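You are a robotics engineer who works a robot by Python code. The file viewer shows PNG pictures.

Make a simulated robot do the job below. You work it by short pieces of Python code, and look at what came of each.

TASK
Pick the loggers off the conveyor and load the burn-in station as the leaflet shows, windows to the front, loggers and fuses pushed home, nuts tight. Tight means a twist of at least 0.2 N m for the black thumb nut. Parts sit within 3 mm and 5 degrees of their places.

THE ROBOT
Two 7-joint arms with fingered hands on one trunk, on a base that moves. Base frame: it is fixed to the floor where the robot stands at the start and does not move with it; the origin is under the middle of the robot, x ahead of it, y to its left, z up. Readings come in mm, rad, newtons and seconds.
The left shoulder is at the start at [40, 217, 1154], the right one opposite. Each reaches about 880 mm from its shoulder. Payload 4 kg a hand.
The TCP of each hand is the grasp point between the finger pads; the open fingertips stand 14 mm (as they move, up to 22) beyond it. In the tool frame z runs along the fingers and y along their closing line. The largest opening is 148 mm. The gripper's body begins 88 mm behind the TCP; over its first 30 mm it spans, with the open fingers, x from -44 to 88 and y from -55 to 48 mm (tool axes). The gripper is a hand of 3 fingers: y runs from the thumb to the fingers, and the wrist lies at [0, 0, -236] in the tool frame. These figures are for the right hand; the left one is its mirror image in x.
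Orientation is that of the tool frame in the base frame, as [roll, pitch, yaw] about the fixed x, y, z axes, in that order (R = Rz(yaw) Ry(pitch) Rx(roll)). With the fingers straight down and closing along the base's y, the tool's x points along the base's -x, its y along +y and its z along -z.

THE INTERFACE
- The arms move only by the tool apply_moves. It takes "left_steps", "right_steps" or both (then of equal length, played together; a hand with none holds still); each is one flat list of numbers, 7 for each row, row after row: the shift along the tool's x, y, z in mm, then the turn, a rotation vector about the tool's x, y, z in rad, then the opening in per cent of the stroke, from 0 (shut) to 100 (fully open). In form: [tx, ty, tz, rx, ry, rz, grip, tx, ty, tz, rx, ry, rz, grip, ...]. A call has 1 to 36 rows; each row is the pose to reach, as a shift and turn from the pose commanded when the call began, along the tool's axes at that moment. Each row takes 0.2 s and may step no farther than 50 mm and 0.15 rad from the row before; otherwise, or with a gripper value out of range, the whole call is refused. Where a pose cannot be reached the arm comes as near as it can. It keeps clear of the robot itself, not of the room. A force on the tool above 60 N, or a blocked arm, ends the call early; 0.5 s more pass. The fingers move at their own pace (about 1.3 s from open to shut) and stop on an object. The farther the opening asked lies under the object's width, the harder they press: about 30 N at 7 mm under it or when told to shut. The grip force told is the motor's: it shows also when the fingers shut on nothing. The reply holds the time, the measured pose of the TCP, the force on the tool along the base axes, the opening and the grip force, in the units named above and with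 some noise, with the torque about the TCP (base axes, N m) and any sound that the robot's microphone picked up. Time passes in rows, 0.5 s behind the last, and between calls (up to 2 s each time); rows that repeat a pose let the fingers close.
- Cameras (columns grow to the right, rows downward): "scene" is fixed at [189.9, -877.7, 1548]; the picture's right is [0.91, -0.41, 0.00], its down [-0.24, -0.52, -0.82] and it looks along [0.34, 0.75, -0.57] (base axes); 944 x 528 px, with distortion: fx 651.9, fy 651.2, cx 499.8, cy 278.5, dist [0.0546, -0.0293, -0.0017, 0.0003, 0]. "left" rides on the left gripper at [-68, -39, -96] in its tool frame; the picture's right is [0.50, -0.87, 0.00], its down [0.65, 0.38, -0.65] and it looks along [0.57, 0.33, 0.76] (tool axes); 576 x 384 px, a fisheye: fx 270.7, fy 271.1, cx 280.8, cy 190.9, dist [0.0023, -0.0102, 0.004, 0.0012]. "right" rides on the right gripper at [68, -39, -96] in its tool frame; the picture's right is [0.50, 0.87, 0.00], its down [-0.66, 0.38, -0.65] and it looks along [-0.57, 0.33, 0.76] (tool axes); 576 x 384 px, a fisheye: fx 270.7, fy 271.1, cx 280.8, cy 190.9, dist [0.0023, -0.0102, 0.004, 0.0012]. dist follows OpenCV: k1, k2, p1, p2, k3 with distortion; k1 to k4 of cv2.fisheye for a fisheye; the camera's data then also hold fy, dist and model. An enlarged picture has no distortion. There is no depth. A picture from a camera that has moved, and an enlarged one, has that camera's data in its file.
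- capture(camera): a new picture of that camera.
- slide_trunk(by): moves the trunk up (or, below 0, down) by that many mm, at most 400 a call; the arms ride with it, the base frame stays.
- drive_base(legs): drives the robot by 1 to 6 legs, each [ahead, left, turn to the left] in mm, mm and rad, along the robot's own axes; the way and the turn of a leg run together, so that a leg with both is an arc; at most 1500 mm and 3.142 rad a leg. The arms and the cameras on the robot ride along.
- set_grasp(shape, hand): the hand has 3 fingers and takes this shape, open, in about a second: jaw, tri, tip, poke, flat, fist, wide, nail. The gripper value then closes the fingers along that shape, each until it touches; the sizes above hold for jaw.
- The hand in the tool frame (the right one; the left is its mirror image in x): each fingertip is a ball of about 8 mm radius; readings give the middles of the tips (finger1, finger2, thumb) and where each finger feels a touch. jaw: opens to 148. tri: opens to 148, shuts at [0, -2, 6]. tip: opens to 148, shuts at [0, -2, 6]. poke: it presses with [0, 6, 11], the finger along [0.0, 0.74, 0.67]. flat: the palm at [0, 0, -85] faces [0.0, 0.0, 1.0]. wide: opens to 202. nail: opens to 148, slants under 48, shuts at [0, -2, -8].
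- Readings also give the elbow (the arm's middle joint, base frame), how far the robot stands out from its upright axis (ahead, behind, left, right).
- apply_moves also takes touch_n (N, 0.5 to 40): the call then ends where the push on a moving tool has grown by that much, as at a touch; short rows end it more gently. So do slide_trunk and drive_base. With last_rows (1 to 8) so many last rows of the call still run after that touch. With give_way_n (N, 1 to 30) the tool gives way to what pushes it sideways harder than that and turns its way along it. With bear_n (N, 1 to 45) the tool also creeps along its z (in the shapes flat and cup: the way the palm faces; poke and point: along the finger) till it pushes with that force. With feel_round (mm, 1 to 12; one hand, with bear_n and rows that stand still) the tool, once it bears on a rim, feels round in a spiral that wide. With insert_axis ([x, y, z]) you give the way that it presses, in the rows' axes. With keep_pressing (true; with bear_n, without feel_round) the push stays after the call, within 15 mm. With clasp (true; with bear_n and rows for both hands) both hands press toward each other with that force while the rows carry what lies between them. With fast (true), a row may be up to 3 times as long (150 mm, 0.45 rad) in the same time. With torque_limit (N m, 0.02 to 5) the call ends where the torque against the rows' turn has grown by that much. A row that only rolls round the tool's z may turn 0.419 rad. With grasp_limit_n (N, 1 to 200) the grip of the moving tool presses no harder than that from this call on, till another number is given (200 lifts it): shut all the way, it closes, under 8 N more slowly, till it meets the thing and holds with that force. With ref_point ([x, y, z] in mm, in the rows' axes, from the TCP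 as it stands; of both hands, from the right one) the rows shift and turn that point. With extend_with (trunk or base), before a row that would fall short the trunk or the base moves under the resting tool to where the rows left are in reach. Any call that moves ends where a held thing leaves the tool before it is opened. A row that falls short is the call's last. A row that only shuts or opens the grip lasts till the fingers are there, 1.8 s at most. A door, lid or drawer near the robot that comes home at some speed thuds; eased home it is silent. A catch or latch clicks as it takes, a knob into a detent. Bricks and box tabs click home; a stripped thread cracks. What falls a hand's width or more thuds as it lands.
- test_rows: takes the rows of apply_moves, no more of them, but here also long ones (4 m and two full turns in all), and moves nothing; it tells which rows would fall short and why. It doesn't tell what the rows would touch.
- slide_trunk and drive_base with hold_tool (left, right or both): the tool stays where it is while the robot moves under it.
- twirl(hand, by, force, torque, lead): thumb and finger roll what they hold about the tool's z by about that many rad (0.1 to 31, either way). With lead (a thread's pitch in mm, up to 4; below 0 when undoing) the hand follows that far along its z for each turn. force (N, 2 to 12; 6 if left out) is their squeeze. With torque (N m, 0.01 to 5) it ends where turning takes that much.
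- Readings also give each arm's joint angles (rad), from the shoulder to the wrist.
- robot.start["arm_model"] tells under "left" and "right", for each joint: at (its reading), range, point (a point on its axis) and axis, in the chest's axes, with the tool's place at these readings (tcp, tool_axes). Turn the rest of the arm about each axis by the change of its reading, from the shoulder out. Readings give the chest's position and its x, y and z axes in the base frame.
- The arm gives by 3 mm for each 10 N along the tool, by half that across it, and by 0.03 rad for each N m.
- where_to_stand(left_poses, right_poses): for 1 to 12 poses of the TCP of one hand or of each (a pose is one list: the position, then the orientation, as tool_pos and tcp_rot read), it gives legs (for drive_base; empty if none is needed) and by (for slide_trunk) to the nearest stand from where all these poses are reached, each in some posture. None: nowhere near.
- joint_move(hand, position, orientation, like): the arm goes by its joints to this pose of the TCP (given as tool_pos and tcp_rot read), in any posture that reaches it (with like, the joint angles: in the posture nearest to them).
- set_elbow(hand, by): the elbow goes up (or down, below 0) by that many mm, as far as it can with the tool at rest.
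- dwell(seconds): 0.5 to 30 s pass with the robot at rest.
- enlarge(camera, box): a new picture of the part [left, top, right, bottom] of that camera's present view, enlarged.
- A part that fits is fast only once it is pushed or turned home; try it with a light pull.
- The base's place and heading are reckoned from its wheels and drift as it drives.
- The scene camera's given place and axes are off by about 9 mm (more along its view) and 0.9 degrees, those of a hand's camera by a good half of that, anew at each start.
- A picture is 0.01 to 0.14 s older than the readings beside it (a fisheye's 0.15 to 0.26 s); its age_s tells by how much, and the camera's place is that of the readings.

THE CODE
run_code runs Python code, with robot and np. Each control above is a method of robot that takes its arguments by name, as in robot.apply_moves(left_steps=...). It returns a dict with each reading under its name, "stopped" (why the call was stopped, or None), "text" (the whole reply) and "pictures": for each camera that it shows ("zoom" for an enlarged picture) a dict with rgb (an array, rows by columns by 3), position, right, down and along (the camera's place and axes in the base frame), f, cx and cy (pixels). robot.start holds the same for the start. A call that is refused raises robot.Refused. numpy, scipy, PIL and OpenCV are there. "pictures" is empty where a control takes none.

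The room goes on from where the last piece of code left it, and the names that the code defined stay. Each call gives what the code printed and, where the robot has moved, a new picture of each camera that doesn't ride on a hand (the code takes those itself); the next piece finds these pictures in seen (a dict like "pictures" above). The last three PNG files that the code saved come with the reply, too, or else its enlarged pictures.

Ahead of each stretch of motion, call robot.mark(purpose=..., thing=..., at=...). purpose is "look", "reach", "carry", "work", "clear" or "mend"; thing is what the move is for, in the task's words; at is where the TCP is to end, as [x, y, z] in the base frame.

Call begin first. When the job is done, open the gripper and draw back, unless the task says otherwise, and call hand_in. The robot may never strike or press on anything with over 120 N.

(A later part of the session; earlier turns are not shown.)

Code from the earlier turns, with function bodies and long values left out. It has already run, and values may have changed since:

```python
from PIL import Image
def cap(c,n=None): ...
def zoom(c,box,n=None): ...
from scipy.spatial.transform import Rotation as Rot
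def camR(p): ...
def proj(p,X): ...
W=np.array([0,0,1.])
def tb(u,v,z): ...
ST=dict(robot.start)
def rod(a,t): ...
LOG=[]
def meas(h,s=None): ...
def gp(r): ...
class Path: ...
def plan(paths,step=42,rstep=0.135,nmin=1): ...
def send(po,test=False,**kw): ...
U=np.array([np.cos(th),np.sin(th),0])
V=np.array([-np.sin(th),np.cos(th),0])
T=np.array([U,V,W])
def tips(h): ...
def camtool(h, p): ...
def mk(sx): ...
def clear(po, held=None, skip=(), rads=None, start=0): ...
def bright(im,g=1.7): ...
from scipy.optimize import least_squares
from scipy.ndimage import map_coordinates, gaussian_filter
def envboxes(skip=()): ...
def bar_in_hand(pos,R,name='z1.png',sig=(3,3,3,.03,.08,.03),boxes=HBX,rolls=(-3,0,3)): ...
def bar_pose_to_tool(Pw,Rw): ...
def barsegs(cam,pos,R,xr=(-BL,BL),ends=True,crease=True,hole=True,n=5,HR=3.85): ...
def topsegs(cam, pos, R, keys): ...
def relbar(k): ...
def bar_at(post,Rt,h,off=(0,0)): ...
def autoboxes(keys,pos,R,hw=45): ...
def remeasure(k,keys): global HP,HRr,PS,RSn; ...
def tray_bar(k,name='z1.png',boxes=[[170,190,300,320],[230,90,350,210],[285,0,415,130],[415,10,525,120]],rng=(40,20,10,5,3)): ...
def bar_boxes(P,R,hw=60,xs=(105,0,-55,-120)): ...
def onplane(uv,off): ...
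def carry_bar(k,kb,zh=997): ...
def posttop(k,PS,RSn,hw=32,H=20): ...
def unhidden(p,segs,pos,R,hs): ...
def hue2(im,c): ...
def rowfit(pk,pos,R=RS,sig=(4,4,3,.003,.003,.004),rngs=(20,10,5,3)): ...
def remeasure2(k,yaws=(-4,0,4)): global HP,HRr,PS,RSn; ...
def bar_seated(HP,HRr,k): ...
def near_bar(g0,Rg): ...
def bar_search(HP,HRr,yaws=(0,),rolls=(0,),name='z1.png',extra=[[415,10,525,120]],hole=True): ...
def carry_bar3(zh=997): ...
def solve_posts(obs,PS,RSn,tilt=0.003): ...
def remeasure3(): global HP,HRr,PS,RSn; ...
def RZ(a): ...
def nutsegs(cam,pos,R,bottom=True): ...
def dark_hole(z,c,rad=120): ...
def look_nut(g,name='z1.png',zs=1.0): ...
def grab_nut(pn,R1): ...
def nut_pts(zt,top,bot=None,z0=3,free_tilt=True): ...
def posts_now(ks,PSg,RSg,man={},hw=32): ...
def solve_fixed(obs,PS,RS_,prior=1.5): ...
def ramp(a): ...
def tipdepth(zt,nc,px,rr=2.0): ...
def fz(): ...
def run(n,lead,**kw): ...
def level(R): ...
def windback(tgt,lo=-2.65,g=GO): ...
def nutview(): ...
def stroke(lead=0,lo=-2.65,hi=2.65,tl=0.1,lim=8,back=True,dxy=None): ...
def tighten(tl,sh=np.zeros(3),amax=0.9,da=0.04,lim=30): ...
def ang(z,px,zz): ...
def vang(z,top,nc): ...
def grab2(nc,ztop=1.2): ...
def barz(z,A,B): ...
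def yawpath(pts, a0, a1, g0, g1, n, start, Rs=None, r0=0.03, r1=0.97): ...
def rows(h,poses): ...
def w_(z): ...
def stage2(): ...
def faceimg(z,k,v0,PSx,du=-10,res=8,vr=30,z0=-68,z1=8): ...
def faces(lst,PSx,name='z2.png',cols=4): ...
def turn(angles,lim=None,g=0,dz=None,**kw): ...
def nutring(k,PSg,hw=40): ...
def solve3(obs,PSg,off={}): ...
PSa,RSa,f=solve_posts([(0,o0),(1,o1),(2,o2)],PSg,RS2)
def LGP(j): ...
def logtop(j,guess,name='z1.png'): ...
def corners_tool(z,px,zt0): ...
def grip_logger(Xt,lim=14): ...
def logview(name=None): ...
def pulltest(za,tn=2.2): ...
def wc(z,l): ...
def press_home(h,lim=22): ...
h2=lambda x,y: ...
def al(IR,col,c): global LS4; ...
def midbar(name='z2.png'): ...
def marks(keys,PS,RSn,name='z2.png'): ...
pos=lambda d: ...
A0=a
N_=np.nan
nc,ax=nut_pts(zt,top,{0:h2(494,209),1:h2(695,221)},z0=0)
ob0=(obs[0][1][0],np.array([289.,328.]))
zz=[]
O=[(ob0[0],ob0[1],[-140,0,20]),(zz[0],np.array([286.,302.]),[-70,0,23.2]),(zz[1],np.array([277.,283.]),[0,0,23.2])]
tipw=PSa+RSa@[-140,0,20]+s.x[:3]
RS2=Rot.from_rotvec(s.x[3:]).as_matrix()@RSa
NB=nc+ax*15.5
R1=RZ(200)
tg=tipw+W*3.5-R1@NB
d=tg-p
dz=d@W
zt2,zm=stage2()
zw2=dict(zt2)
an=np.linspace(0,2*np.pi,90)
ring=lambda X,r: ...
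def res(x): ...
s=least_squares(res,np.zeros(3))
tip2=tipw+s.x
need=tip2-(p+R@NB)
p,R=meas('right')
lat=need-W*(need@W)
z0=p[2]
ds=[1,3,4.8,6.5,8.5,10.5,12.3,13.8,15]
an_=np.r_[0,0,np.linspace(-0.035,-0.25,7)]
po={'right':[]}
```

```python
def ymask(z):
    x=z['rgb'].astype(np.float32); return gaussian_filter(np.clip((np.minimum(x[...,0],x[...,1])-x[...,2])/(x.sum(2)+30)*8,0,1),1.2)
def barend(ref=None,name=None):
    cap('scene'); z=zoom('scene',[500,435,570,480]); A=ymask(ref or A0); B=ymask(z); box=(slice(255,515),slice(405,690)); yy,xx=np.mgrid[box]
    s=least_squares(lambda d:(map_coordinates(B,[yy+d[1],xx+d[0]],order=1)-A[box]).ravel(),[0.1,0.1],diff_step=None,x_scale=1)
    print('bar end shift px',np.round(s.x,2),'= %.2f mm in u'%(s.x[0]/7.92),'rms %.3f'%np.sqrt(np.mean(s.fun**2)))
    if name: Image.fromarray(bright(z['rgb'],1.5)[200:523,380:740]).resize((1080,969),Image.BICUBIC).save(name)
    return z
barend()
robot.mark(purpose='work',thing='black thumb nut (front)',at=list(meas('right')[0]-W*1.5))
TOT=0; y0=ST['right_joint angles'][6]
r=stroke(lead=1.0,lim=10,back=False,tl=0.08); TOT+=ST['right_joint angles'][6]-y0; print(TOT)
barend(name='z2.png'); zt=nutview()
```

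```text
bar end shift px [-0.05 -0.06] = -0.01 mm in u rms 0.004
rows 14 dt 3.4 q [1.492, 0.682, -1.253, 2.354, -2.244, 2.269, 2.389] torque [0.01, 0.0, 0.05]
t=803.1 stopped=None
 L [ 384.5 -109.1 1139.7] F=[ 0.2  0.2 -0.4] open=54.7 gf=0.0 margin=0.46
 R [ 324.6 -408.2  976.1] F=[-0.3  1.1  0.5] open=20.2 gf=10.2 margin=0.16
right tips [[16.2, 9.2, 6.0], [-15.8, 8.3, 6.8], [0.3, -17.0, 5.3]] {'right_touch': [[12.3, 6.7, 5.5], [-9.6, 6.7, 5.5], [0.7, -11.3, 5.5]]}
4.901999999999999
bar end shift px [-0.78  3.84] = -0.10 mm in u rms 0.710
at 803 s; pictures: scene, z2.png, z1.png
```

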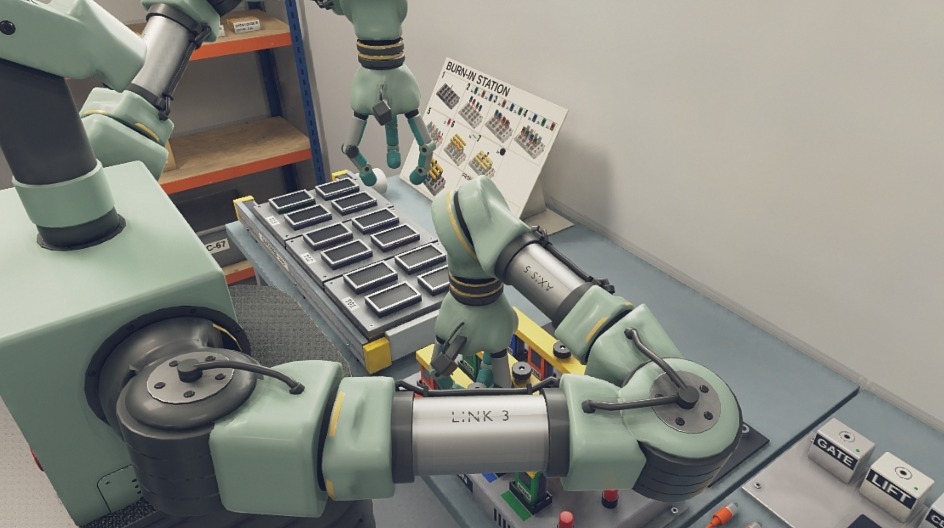

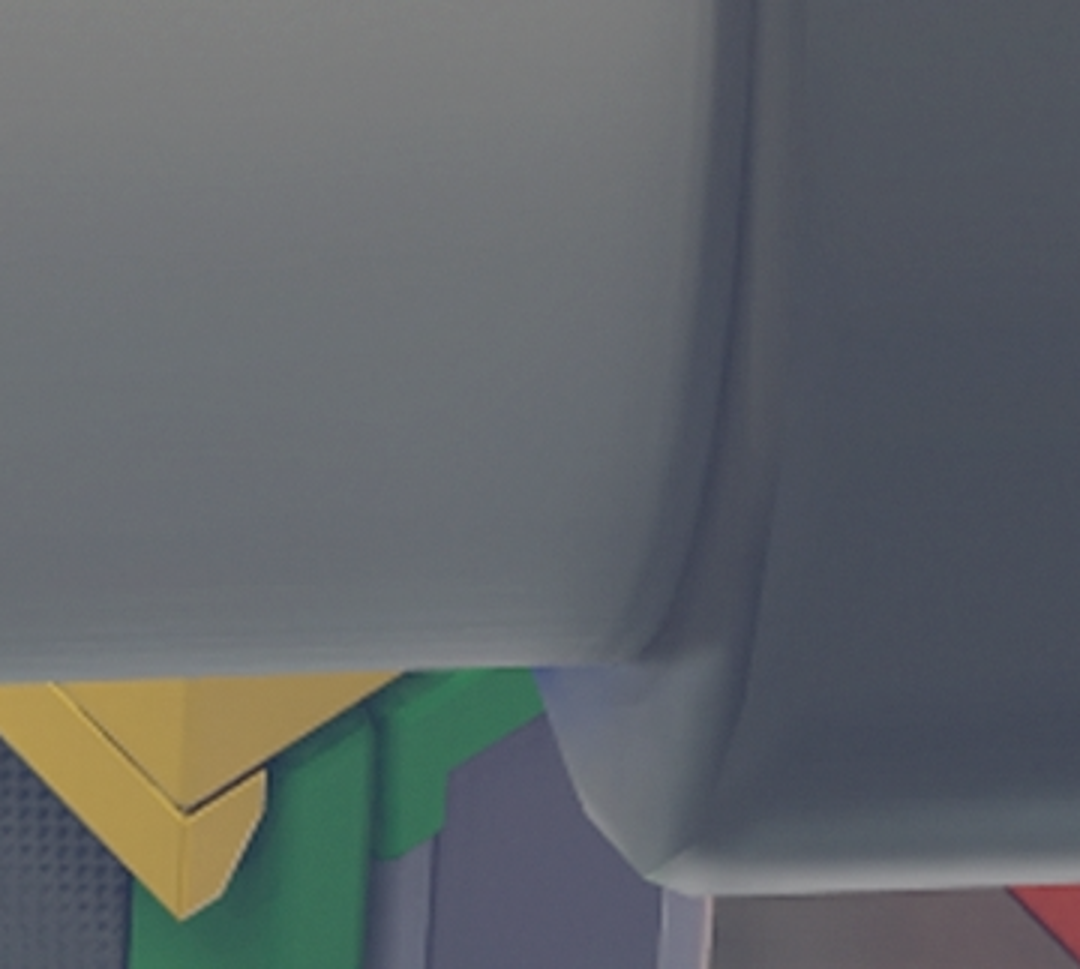

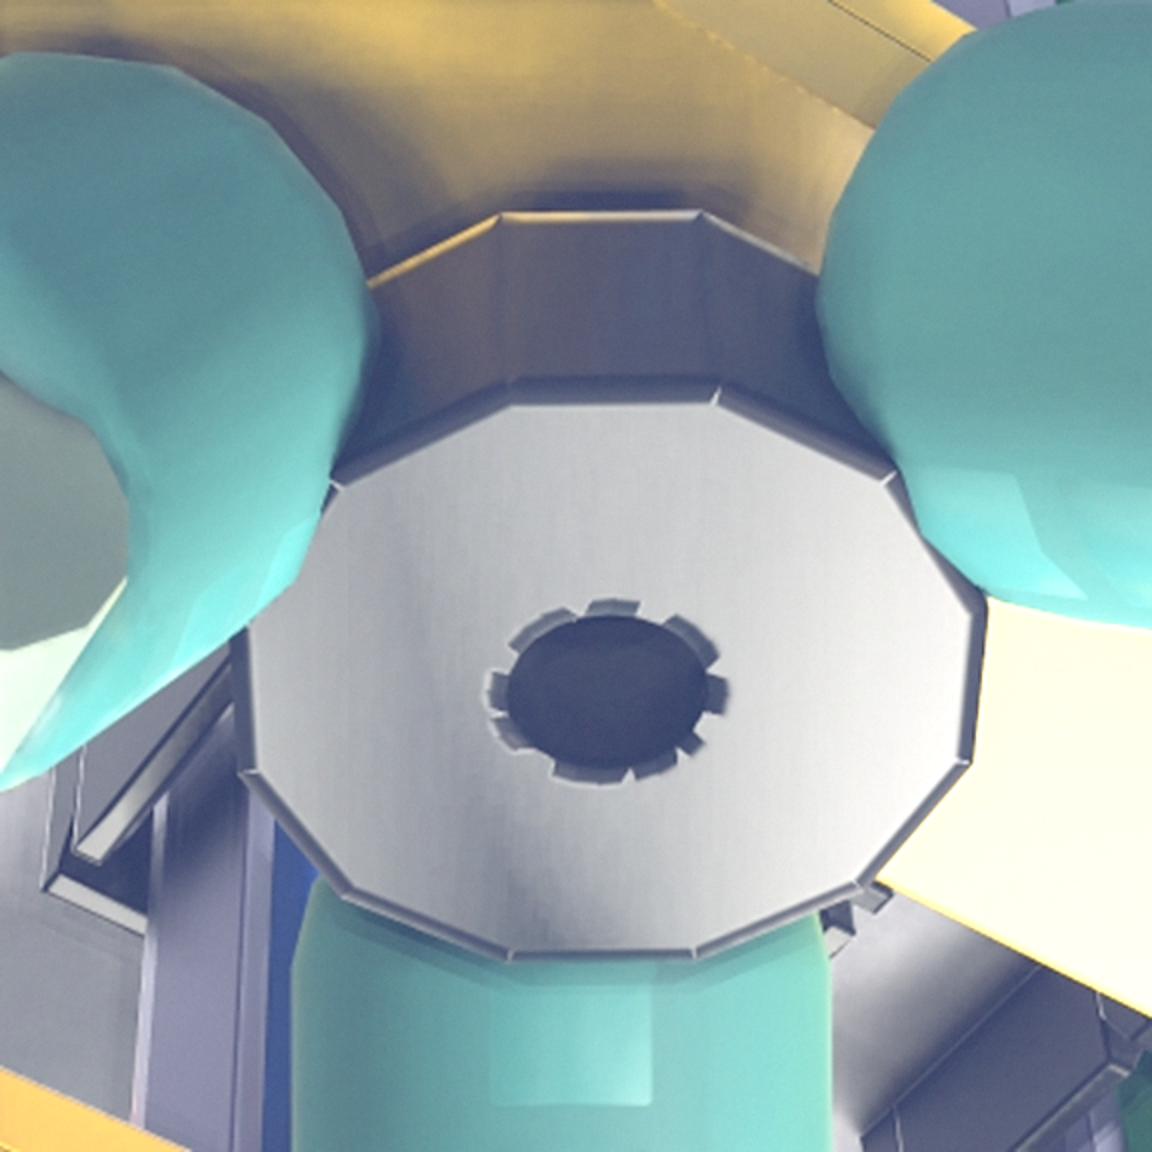

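```python
def barend(ref=None,name=None):
    cap('scene'); z=zoom('scene',[500,435,570,480]); A=ymask(ref or A0); B=ymask(z); box=(slice(455,516),slice(405,485)); yy,xx=np.mgrid[box]
    best=min((least_squares(lambda d:(map_coordinates(B,[yy+d[1],xx+d[0]],order=1)-A[box]).ravel(),x0,x_scale=1,diff_step=1e-2) for x0 in ([0.3,0.3],[-5,3],[-10,6],[-15,9])),key=lambda s:s.cost)
    print('bar end shift px',np.round(best.x,2),'= %.2f mm in u'%(best.x[0]/7.92),'rms %.3f'%np.sqrt(np.mean(best.fun**2)))
    if name: Image.fromarray(bright(z['rgb'],1.5)[200:523,380:740]).resize((1080,969),Image.BICUBIC).save(name)
    return z
barend()
r=stroke(lead=0.7,lim=10,tl=0.08); barend(); zt=nutview()
```

```text
bar end shift px [0.01 0.06] = 0.00 mm in u rms 0.007
rows 29 dt 7.6 q [1.478, 0.674, -1.218, 2.353, -2.264, 2.313, 2.628] torque [0.0, 0.03, 0.01]
t=810.7 stopped=None
 L [ 384.2 -108.8 1139.8] F=[1.1 0.4 0.1] open=54.7 gf=0.2 margin=0.44
 R [ 324.8 -406.1  976. ] F=[-2.9  1.7 -1.1] open=19.9 gf=9.5 margin=0.16
right tips [[17.2, 8.8, 6.0], [-13.9, 9.2, 6.1], [0.2, -18.4, 6.2]] {'right_touch': [[12.6, 6.5, 6.0], [-10.8, 4.6, 6.0], [-1.1, -13.3, 5.1]]}
bar end shift px [0.64 4.59] = 0.08 mm in u rms 0.345
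at 811 s; pictures: scene, z1.png
```

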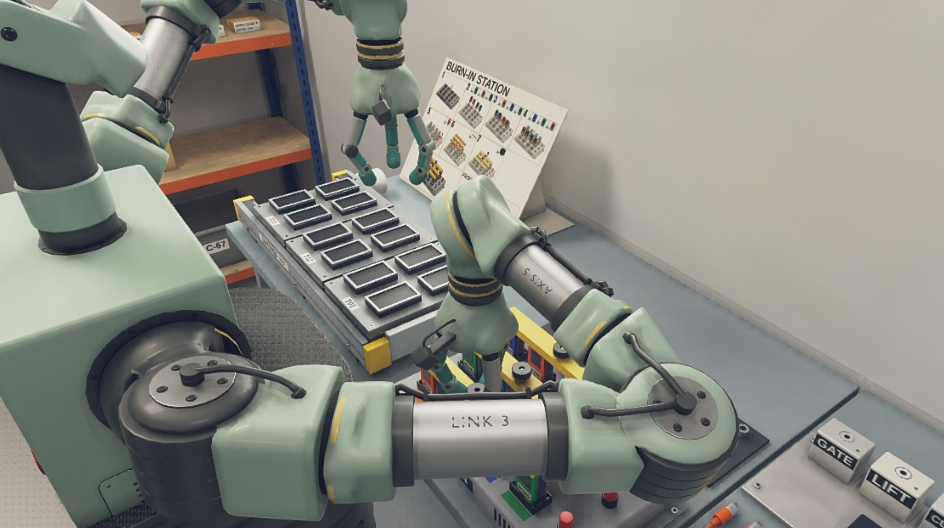

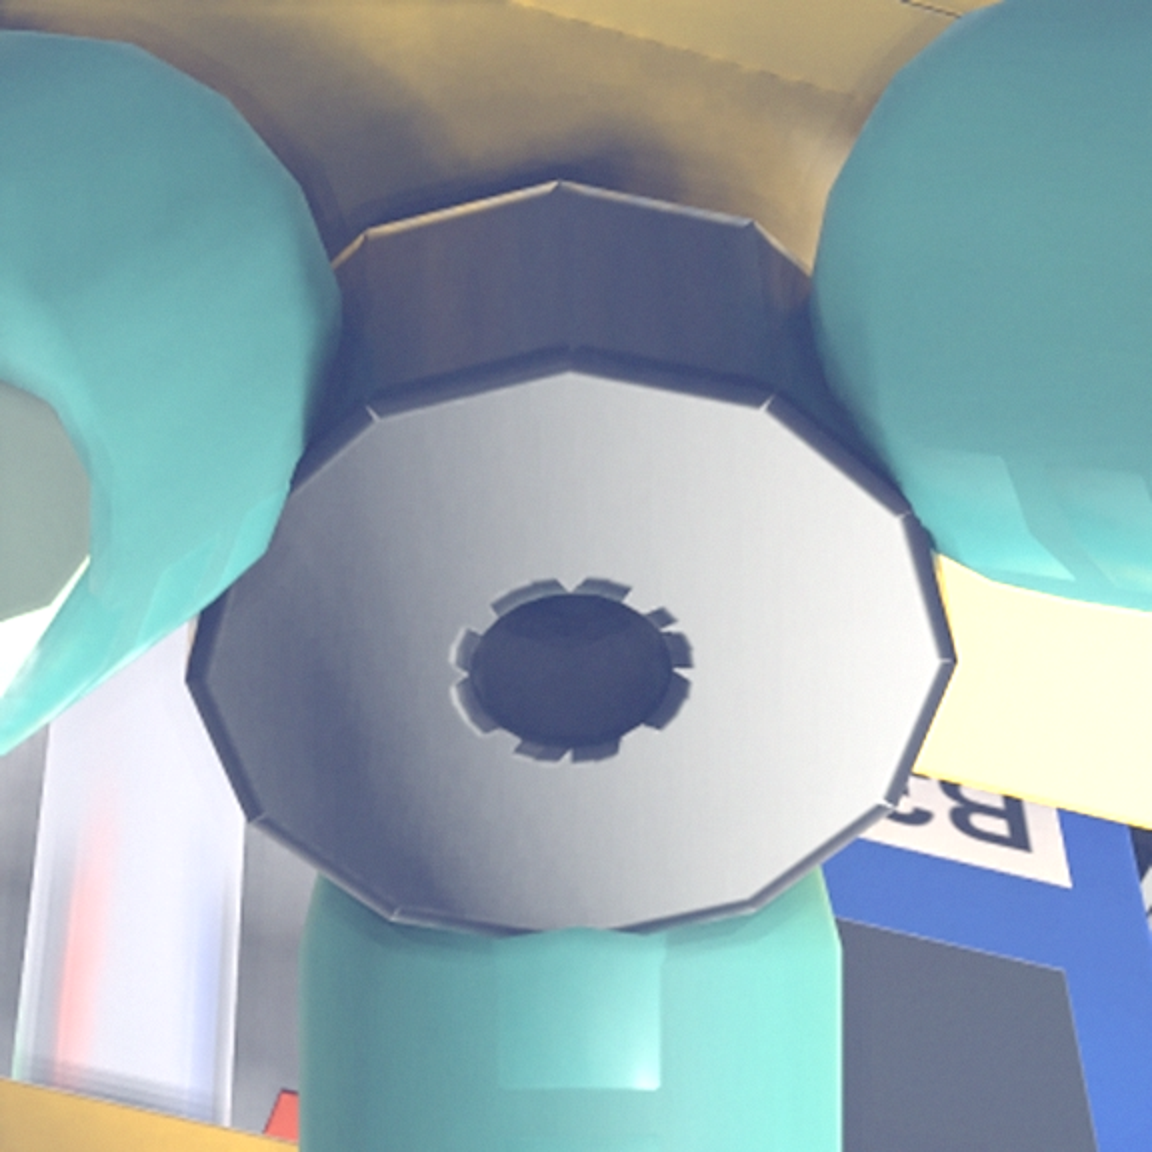

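```python
r=stroke(lead=0.4,lim=10,tl=0.08,dxy=-U*0.4+V*0.25)
if not r['stopped'] and 'heard' not in r['text']:
    F=T@fz(); r=stroke(lead=0.4,lim=10,tl=0.08,dxy=T.T@np.array([F[0],F[1],0])*0.1)
zt=nutview()
```

```text
rows 31 dt 8.4 q [1.478, 0.674, -1.229, 2.36, -2.265, 2.304, 2.66] torque [0.05, 0.02, 0.04]
t=819.1 stopped=None
 L [ 384.6 -109.3 1139.7] F=[-0.9 -0.3  0.7] open=54.7 gf=0.1 margin=0.45
 R [ 324.  -407.7  975.4] F=[1.8 0.4 0.3] open=20.1 gf=10.2 margin=0.15
right tips [[16.5, 8.8, 6.0], [-16.9, 9.0, 5.9], [0.4, -17.7, 6.4]] {'right_touch': [[11.5, 6.1, 6.3], [-11.2, 6.6, 5.8], [1.1, -11.3, 4.7]]}
rows 31 dt 8.1 q [1.477, 0.674, -1.223, 2.358, -2.264, 2.307, 2.648] torque [-0.03, 0.06, 0.03]
t=827.2 stopped=None
 L [ 384.6 -109.7 1139.7] F=[-0.1 -0.3  0.5] open=54.7 gf=0.1 margin=0.45
 R [ 323.6 -407.4  975.9] F=[-0.8 -0.9  0. ] open=20.1 gf=10.7 margin=0.16
right tips [[16.0, 8.3, 6.4], [-15.9, 7.6, 7.2], [0.0, -17.4, 5.5]] {'right_touch': [[9.9, 5.9, 6.0], [-11.5, 6.2, 5.9], [-0.2, -12.3, 5.7]]}
at 827 s; pictures: scene, z1.png
```

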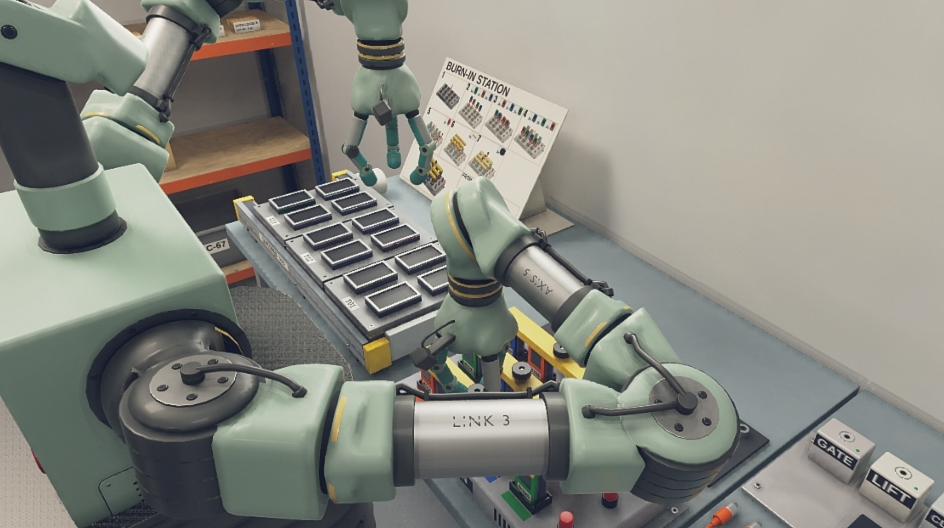

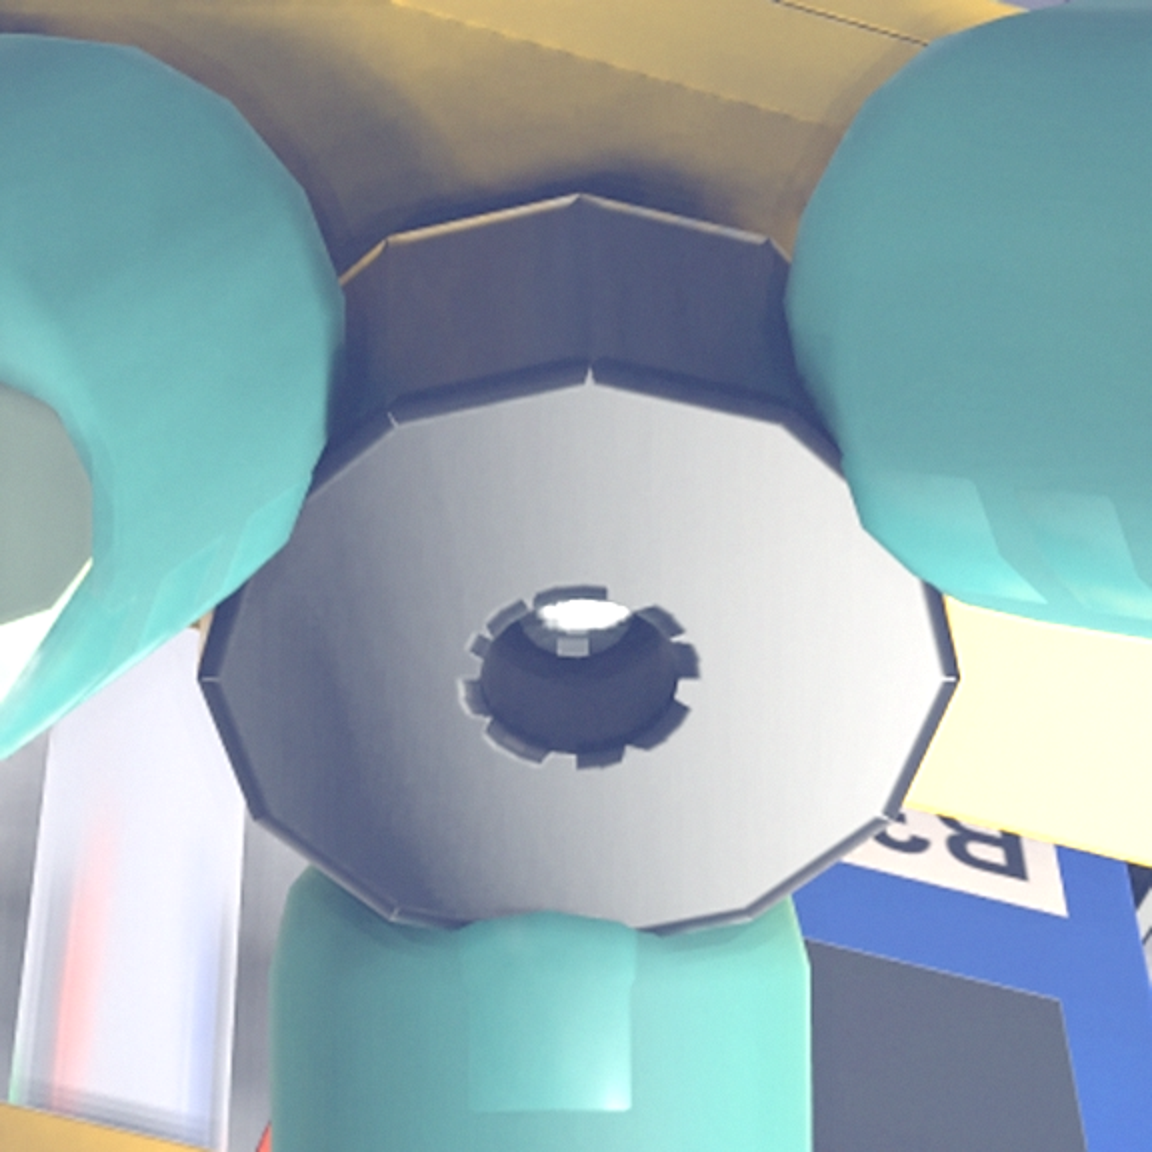

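```python
top=np.array([(591,358),(788,408),(N_,N_),(960,679),(897,822),(753,921),(N_,N_),(391,920),(252,820),(198,680),(N_,N_),(388,411)])/2-.25
nc,ax=nut_pts(zt,top,{0:h2(581,194),1:h2(769,239),11:h2(386,240)},z0=1.5); print('tip depth',tipdepth(zt,nc,h2(581,633)))
p,R=meas('right'); print(T@(p+R@nc))
for l in LOG:
    if 591<l['time_s']<634: p_,R_=meas('right',l); print(round(l['time_s'],1),np.round(T@p_,1),l['right_tcp_rot'][2],l['right_joint angles'][6],l['right_ft_torque'][2])
```

```text
nut top in tool [-2.02  1.26  0.88] axis [-0.33  0.24] rms 0.9
tip depth 5.249999999999968
[ 325.83 -406.66  975.01]
592.0 [ 322.3 -405.1  975.9] 2.448 -2.669 -0.03
595.3 [ 321.8 -406.6  976.6] -2.971 2.482 0.03
603.6 [ 322.4 -405.8  973.9] 3.044 2.714 0.02
612.2 [ 324.4 -405.8  974.2] 3.01 2.745 0.03
620.9 [ 322.3 -407.   974.3] 3.002 2.772 0.04
628.8 [ 322.1 -409.6  974.8] -2.353 1.943 0.05
632.9 [ 321.3 -408.1  973.6] -2.681 2.238 0.31
633.6 [ 321.  -408.3  973.6] -2.677 2.234 0.34
at 827 s; pictures: none, as the robot has not moved
```

```python
r=stroke(lead=0.7,lim=10,tl=0.07)
if not r['stopped'] and 'heard' not in r['text']:
    cap('right'); zt=camtool('right',zoom('right',[250,140,330,220])); Image.fromarray(bright(zt['rgb'],2.2)).resize((1152,1152),Image.BICUBIC).save('z1.png')
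else: zt=nutview(); barend(name='z2.png')
```

```text
rows 30 dt 8.2 q [1.489, 0.674, -1.239, 2.356, -2.25, 2.286, 2.658] torque [-0.02, 0.02, 0.12]
t=835.4 stopped=stopped in row 30 (right hand): the torque grew by the amount asked; the commanded pose is now the measured one
 L [ 384.3 -109.1 1139.8] F=[ 0.6 -0.3  0. ] open=54.7 gf=0.0 margin=0.44
 R [ 322.7 -406.6  974.6] F=[0.6 1.  0.2] open=21.9 gf=9.8 margin=0.16
right tips [[16.0, 8.3, 6.4], [-13.8, 9.8, 5.8], [-0.3, -17.3, 4.6]] {'right_touch': [[10.5, 4.8, 5.8], [-11.1, 5.8, 6.3], [0.5, -12.6, 4.5]]}
bar end shift px [-12.69   6.75] = -1.60 mm in u rms 0.017
at 835 s; pictures: scene, z1.png, z2.png
```

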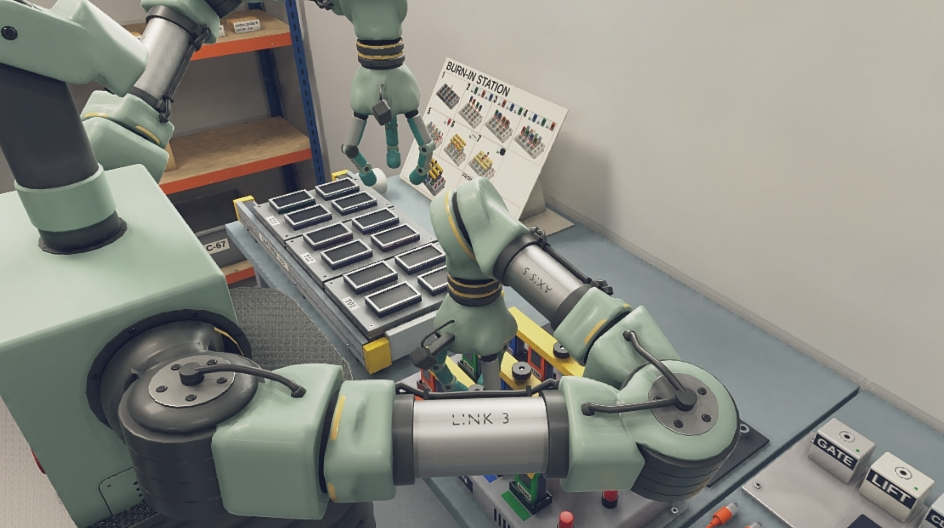

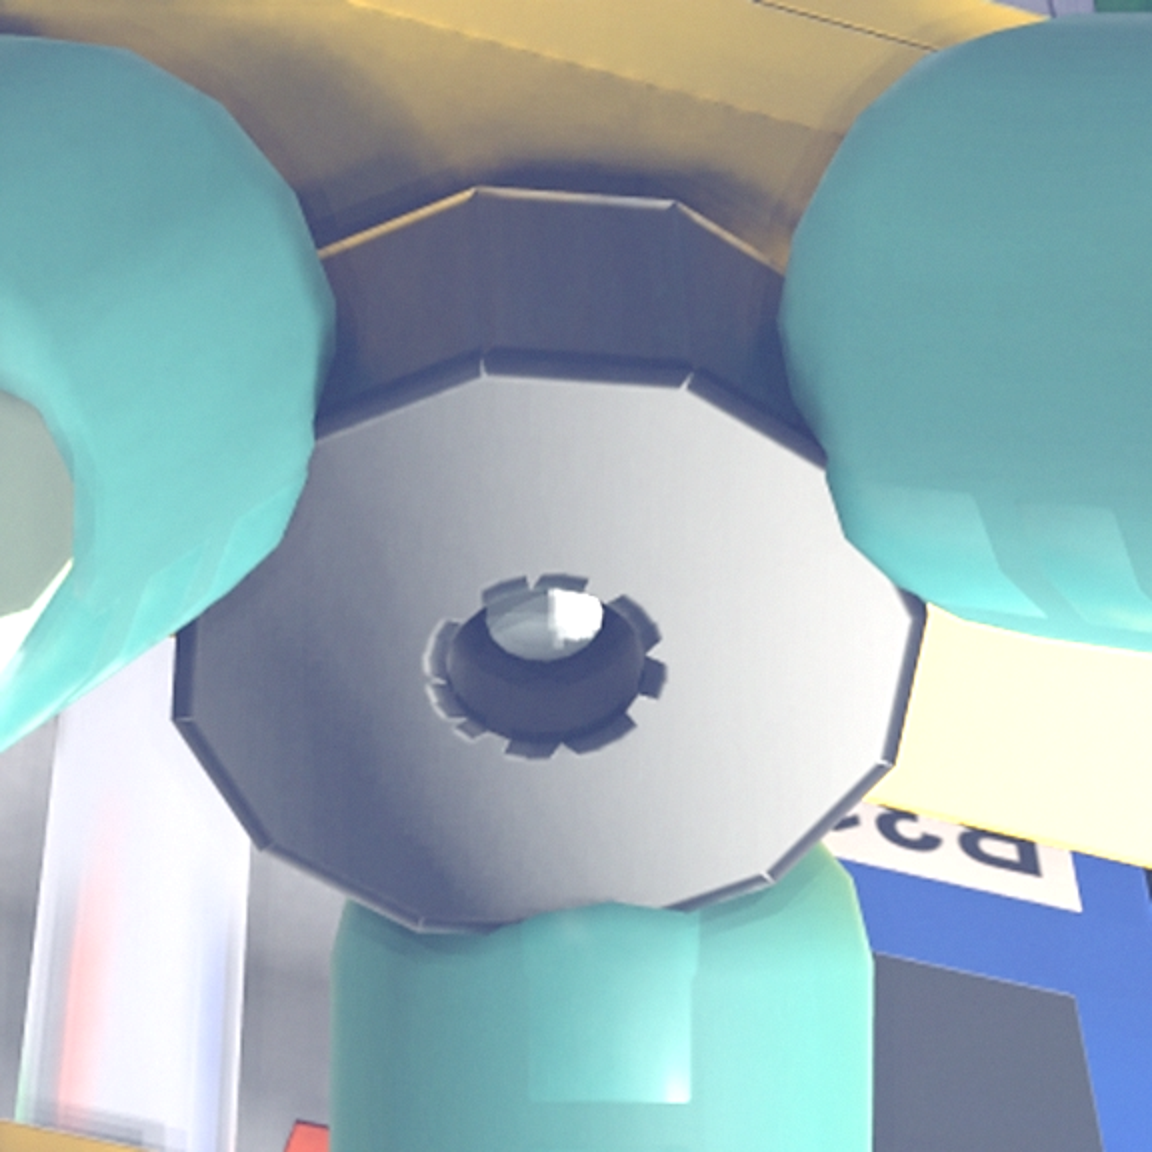

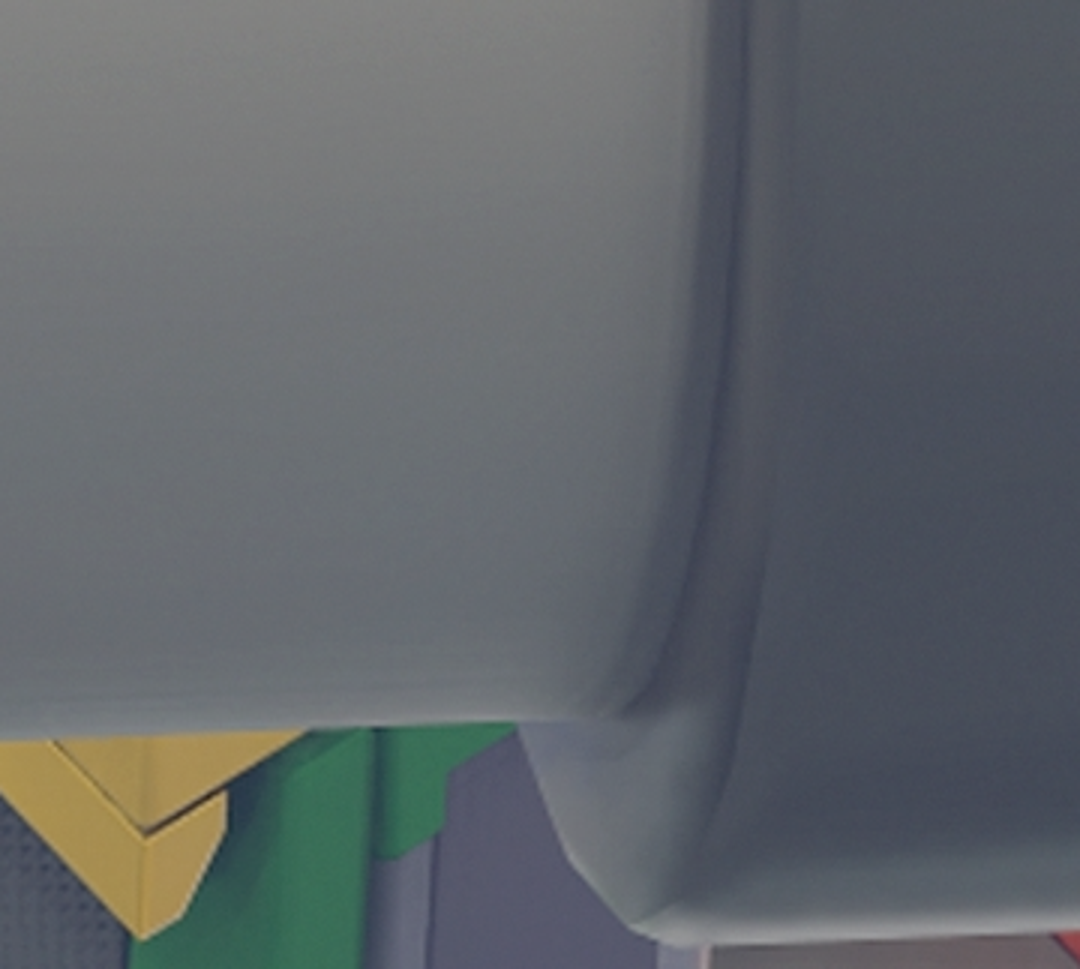

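```python
top=np.array([(482,351),(692,367),(N_,N_),(925,613),(895,767),(774,885),(N_,N_),(416,932),(260,850),(172,721),(N_,N_),(N_,N_)])/2-.25
nc,ax=nut_pts(zt,top,{0:h2(475,188),1:h2(677,203)},z0=1.5); print('tip depth',tipdepth(zt,nc,h2(545,660)))
p,R=meas('right'); print(T@(p+R@nc)); print(vang(zt,top,nc))
for i in range(2): barend()
print(ST['left_joint angles'],ST['left_tcp_rot'])
```

```text
nut top in tool [-2.28  0.05  1.08] axis [-0.96  0.56] rms 0.6
tip depth 3.1499999999999746
[ 324.98 -407.    973.51]
320.29706506909747
bar end shift px [-12.7    6.76] = -1.60 mm in u rms 0.017
bar end shift px [-12.69   6.72] = -1.60 mm in u rms 0.018
[2.339, 0.581, -1.883, 1.88, -1.517, 1.845, -2.557] [3.141, 0.005, 1.779]
at 835 s; pictures: 1552_zoom.png, 1554_zoom.png
```

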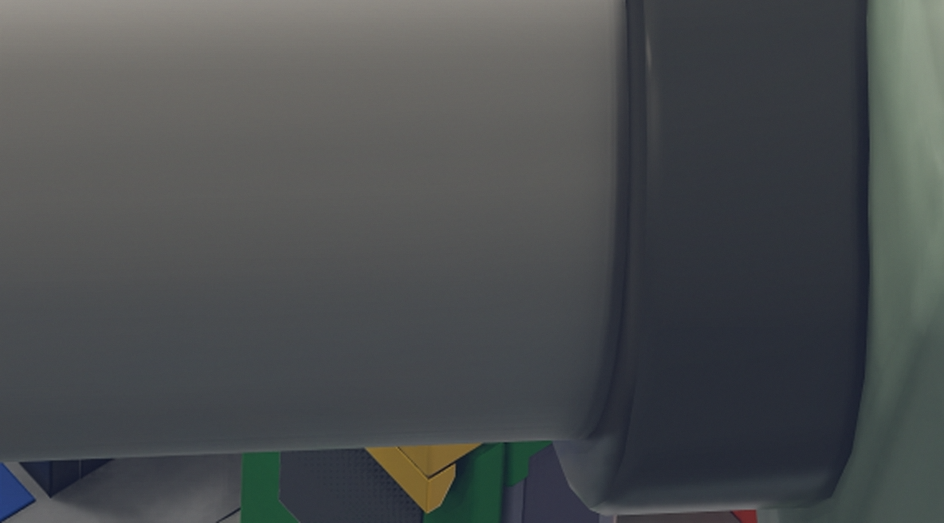

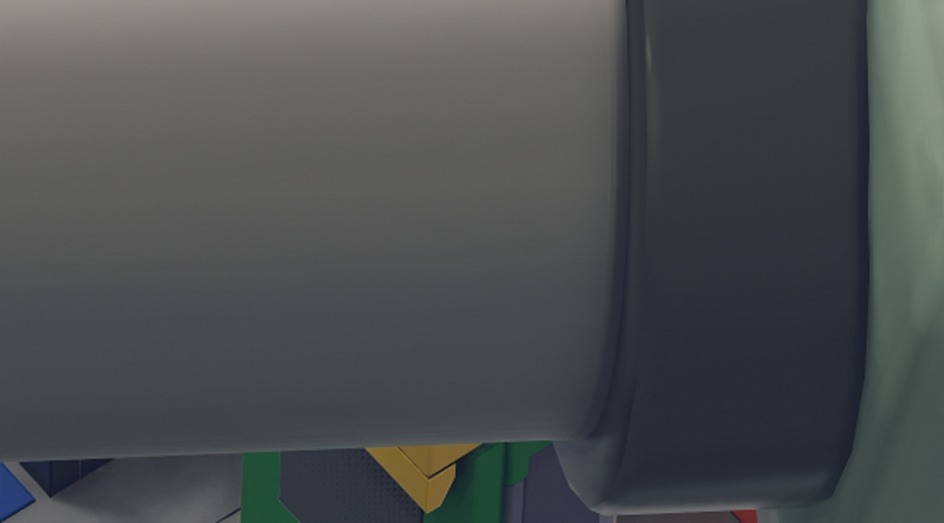

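```python
p,R=meas('right'); q7=ST['right_joint angles'][6]
def nutang(zt,top,nc):
    a=np.radians(vang(zt,top,nc)); v=T@(meas('right')[1]@[np.cos(a),np.sin(a),0]); return (-np.degrees(np.arctan2(v[1],v[0])))%30
print('nut angle (cw, mod 30)',nutang(zt,top,nc))
r=windback(p,lo=q7-1.16); barend(name='z2.png'); zt=nutview(); cap('right','r.png')
```

```text
nut angle (cw, mod 30) 2.5844384698388865
t=837.8 stopped=None
 L [ 384.3 -109.2 1139.7] F=[0.2 0.4 0.3] open=54.7 gf=0.0 margin=0.44
 R [ 323.7 -407.1  974.4] F=[ 0.1 -0.5  0.5] open=29.7 gf=0.0 margin=0.16
[1.625, 0.703, -1.407, 2.356, -2.105, 2.072, 1.607] [3.141, 0.003, -1.993]
bar end shift px [-12.1    6.42] = -1.53 mm in u rms 0.025
at 838 s; pictures: scene, z2.png, z1.png, r.png
```

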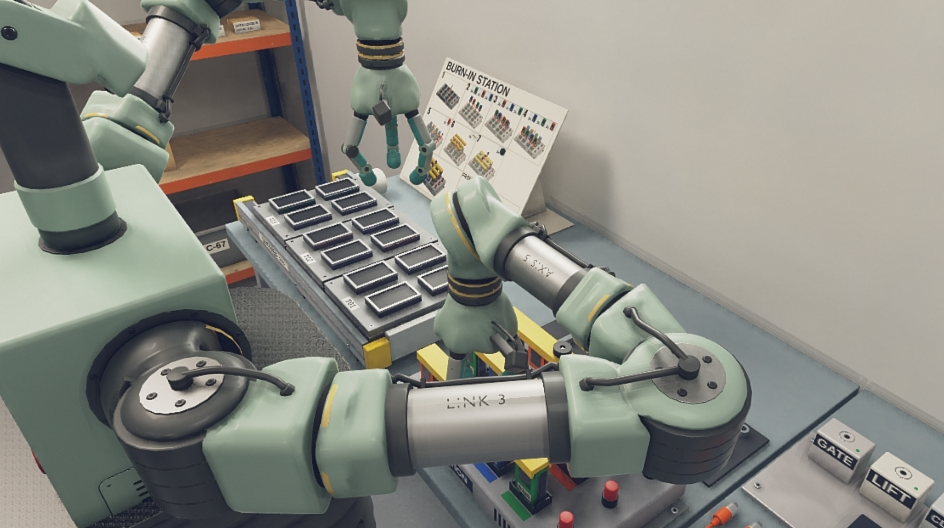

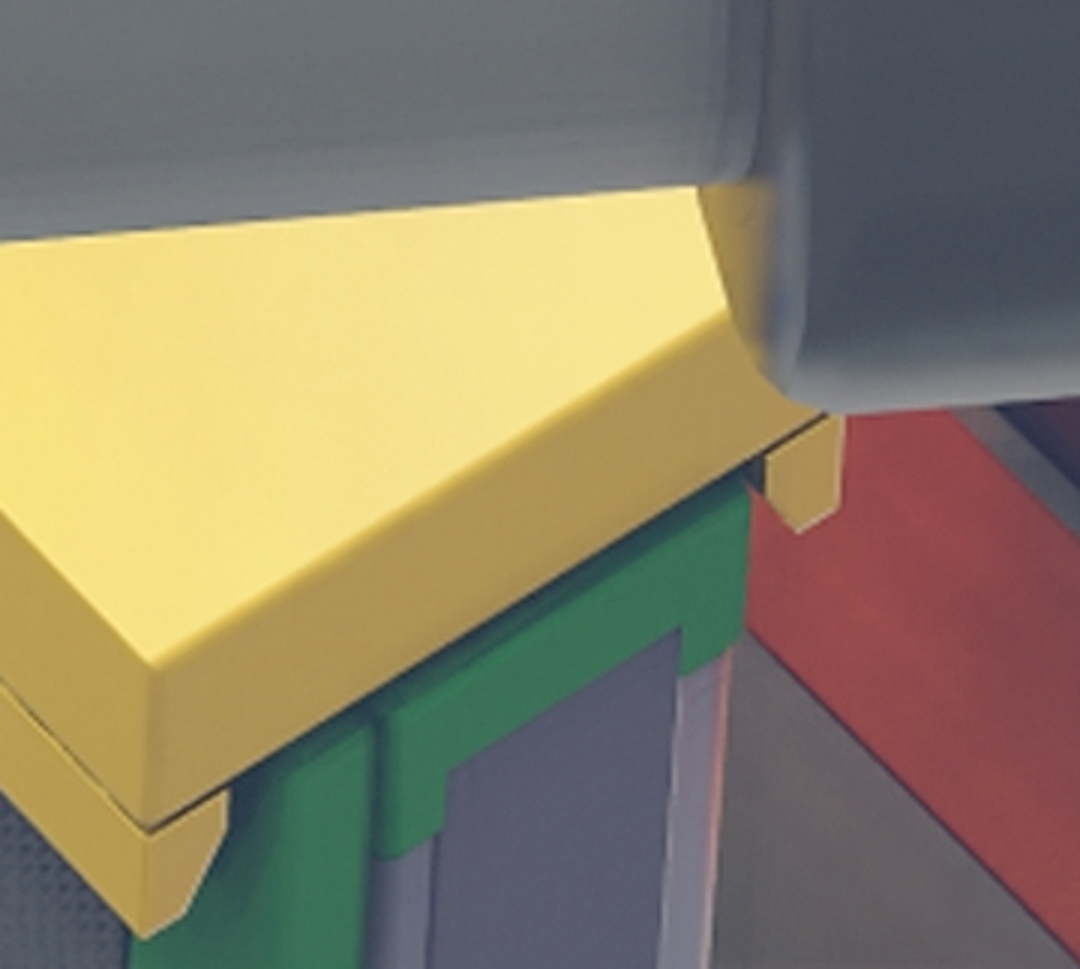

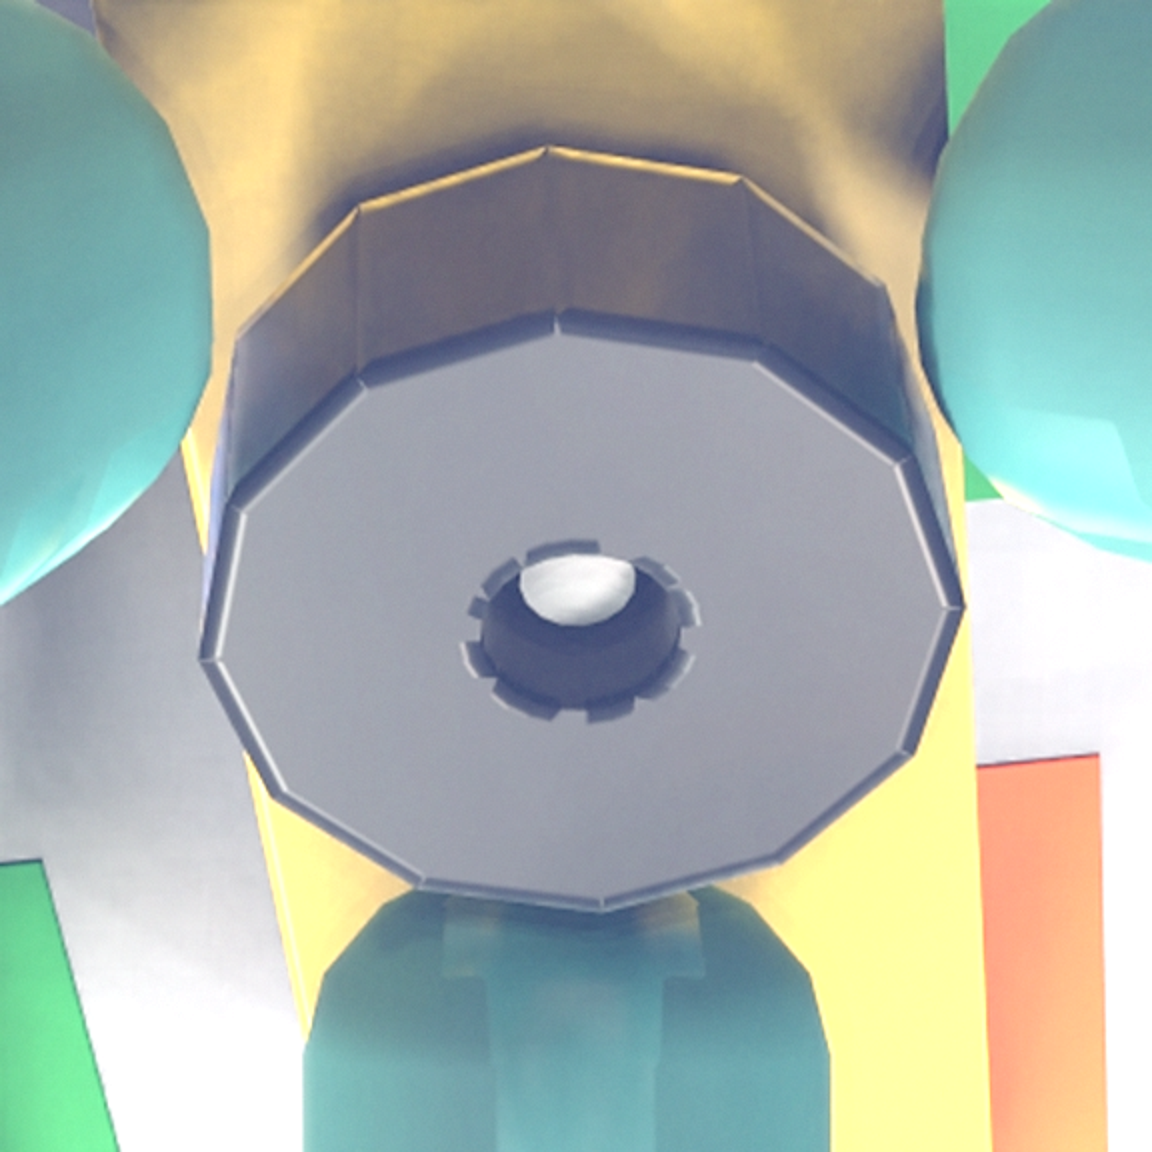

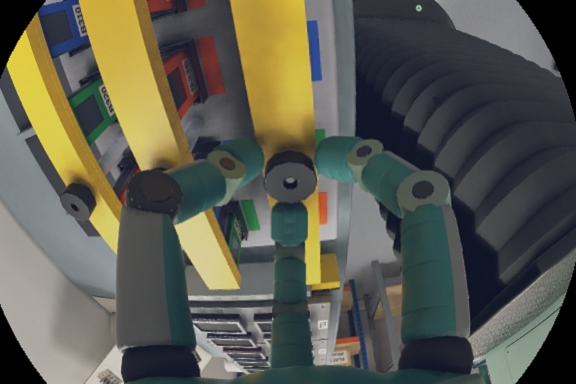

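```python
top=np.array([(556,310),(765,340),(914,455),(966,608),(914,757),(783,864),(604,912),(418,890),(270,797),(199,660),(228,506),(357,376)])/2-.25
nc,ax=nut_pts(zt,top,{0:h2(547,147),1:h2(742,177),11:h2(358,208)},z0=1.5); print('nut angle',nutang(zt,top,nc),'in tool',vang(zt,top,nc),'depth',tipdepth(zt,nc,h2(577,626)))
NANG0=nutang(zt,top,nc)
pl,Rl_=meas('left'); tips('left'); print([l for l in ST['text'].split('\n') if 'allow' in l])
e1=np.array([np.cos(np.radians(30)),np.sin(np.radians(30)),0])
def leftpose(tilt,ctr,r=38):
    R0=np.array([V,U,-W]).T@rod([0,0,1],np.radians(60)); R=rod(U,-np.radians(tilt))@R0
    return ctr-R@(e1*r+np.array([0,0,6])),R
for tilt in (10,20,30):
    p_,R_=leftpose(tilt,tb(350,-293,954)); print(tilt,T@p_,T@(R_@e1),'tool z',T@R_[:,2])
    hovl=p_+W*30
    po=plan([Path('left',[pl+(hovl-pl)*[0.8,0.7,0.35],hovl,p_],R_,gp(38),rr=(0,0.8))],step=40)
    print(send(po,test=True)); clear(po,skip=('station',))
print(envboxes().keys())
```

```text
nut top in tool [-0.55  0.45  1.29] axis [-0.4  -0.07] rms 0.8
nut angle 1.546421581384621 in tool 325.4460815225926 depth 3.1999999999999744
left tips [[-30.3, 16.9, 5.8], [30.0, 17.1, 6.1], [0.5, -35.4, 5.9]] {'left_touch': [[-18.3, 10.9, 4.7], [17.6, 10.8, 3.2], [-0.1, -7.0, 4.9]]}
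["right joints allow a turn about the tool's z of: [1.92, -4.712]"]
10 [ 312.   -291.96  959.91] [ 1.  0. -0.] tool z [-0.   -0.17 -0.98]
every row is in reach
clearance [(7.5, 'l:L00', 15), (10.8, 'l:sb1', 15), (19.7, 'l:L10', 15), (22.4, 'l:L01', 15), (29.1, 'hands', 12)] rows 16
20 [ 312.   -290.95  959.64] [ 1.  0. -0.] tool z [ 0.   -0.34 -0.94]
every row is in reach
clearance [(7.5, 'l:L00', 16), (10.3, 'l:sb1', 16), (19.5, 'l:L10', 16), (25.3, 'l:L01', 16), (31.5, 'l:conv', 16)] rows 17
30 [ 312.  -290.   959.2] [ 1.  0. -0.] tool z [ 0.   -0.5  -0.87]
every row is in reach
clearance [(7.5, 'l:L00', 16), (9.5, 'l:sb1', 16), (18.7, 'l:L10', 16), (25.2, 'l:conv', 16), (29.1, 'l:L01', 16)] rows 17
dict_keys(['station', 'conv', 'table', 'column', 'chest', 'post0', 'post1', 'post2', 'nestF0', 'nestF1', 'nestF2', 'nestF3', 'nestF4', 'nestF5', 'nestN0', 'nestN1', 'nestN2', 'nestN3', 'nestN4', 'nestN5', 'sock00', 'L00', 'sock01', 'L01', 'sock02', 'L02', 'sock03', 'L03', 'sock10', 'L10', 'sock11', 'L11', 'sock12', 'L12', 'sock13', 'L13', 'sock20', 'L20', 'sock21', 'L21', 'sock22', 'L22', 'sock23', 'L23', 'hf0', 'hf1', 'hf2', 'sb2', 'sb1', 'pn2', 'pn1'])
at 838 s; pictures: scene
```

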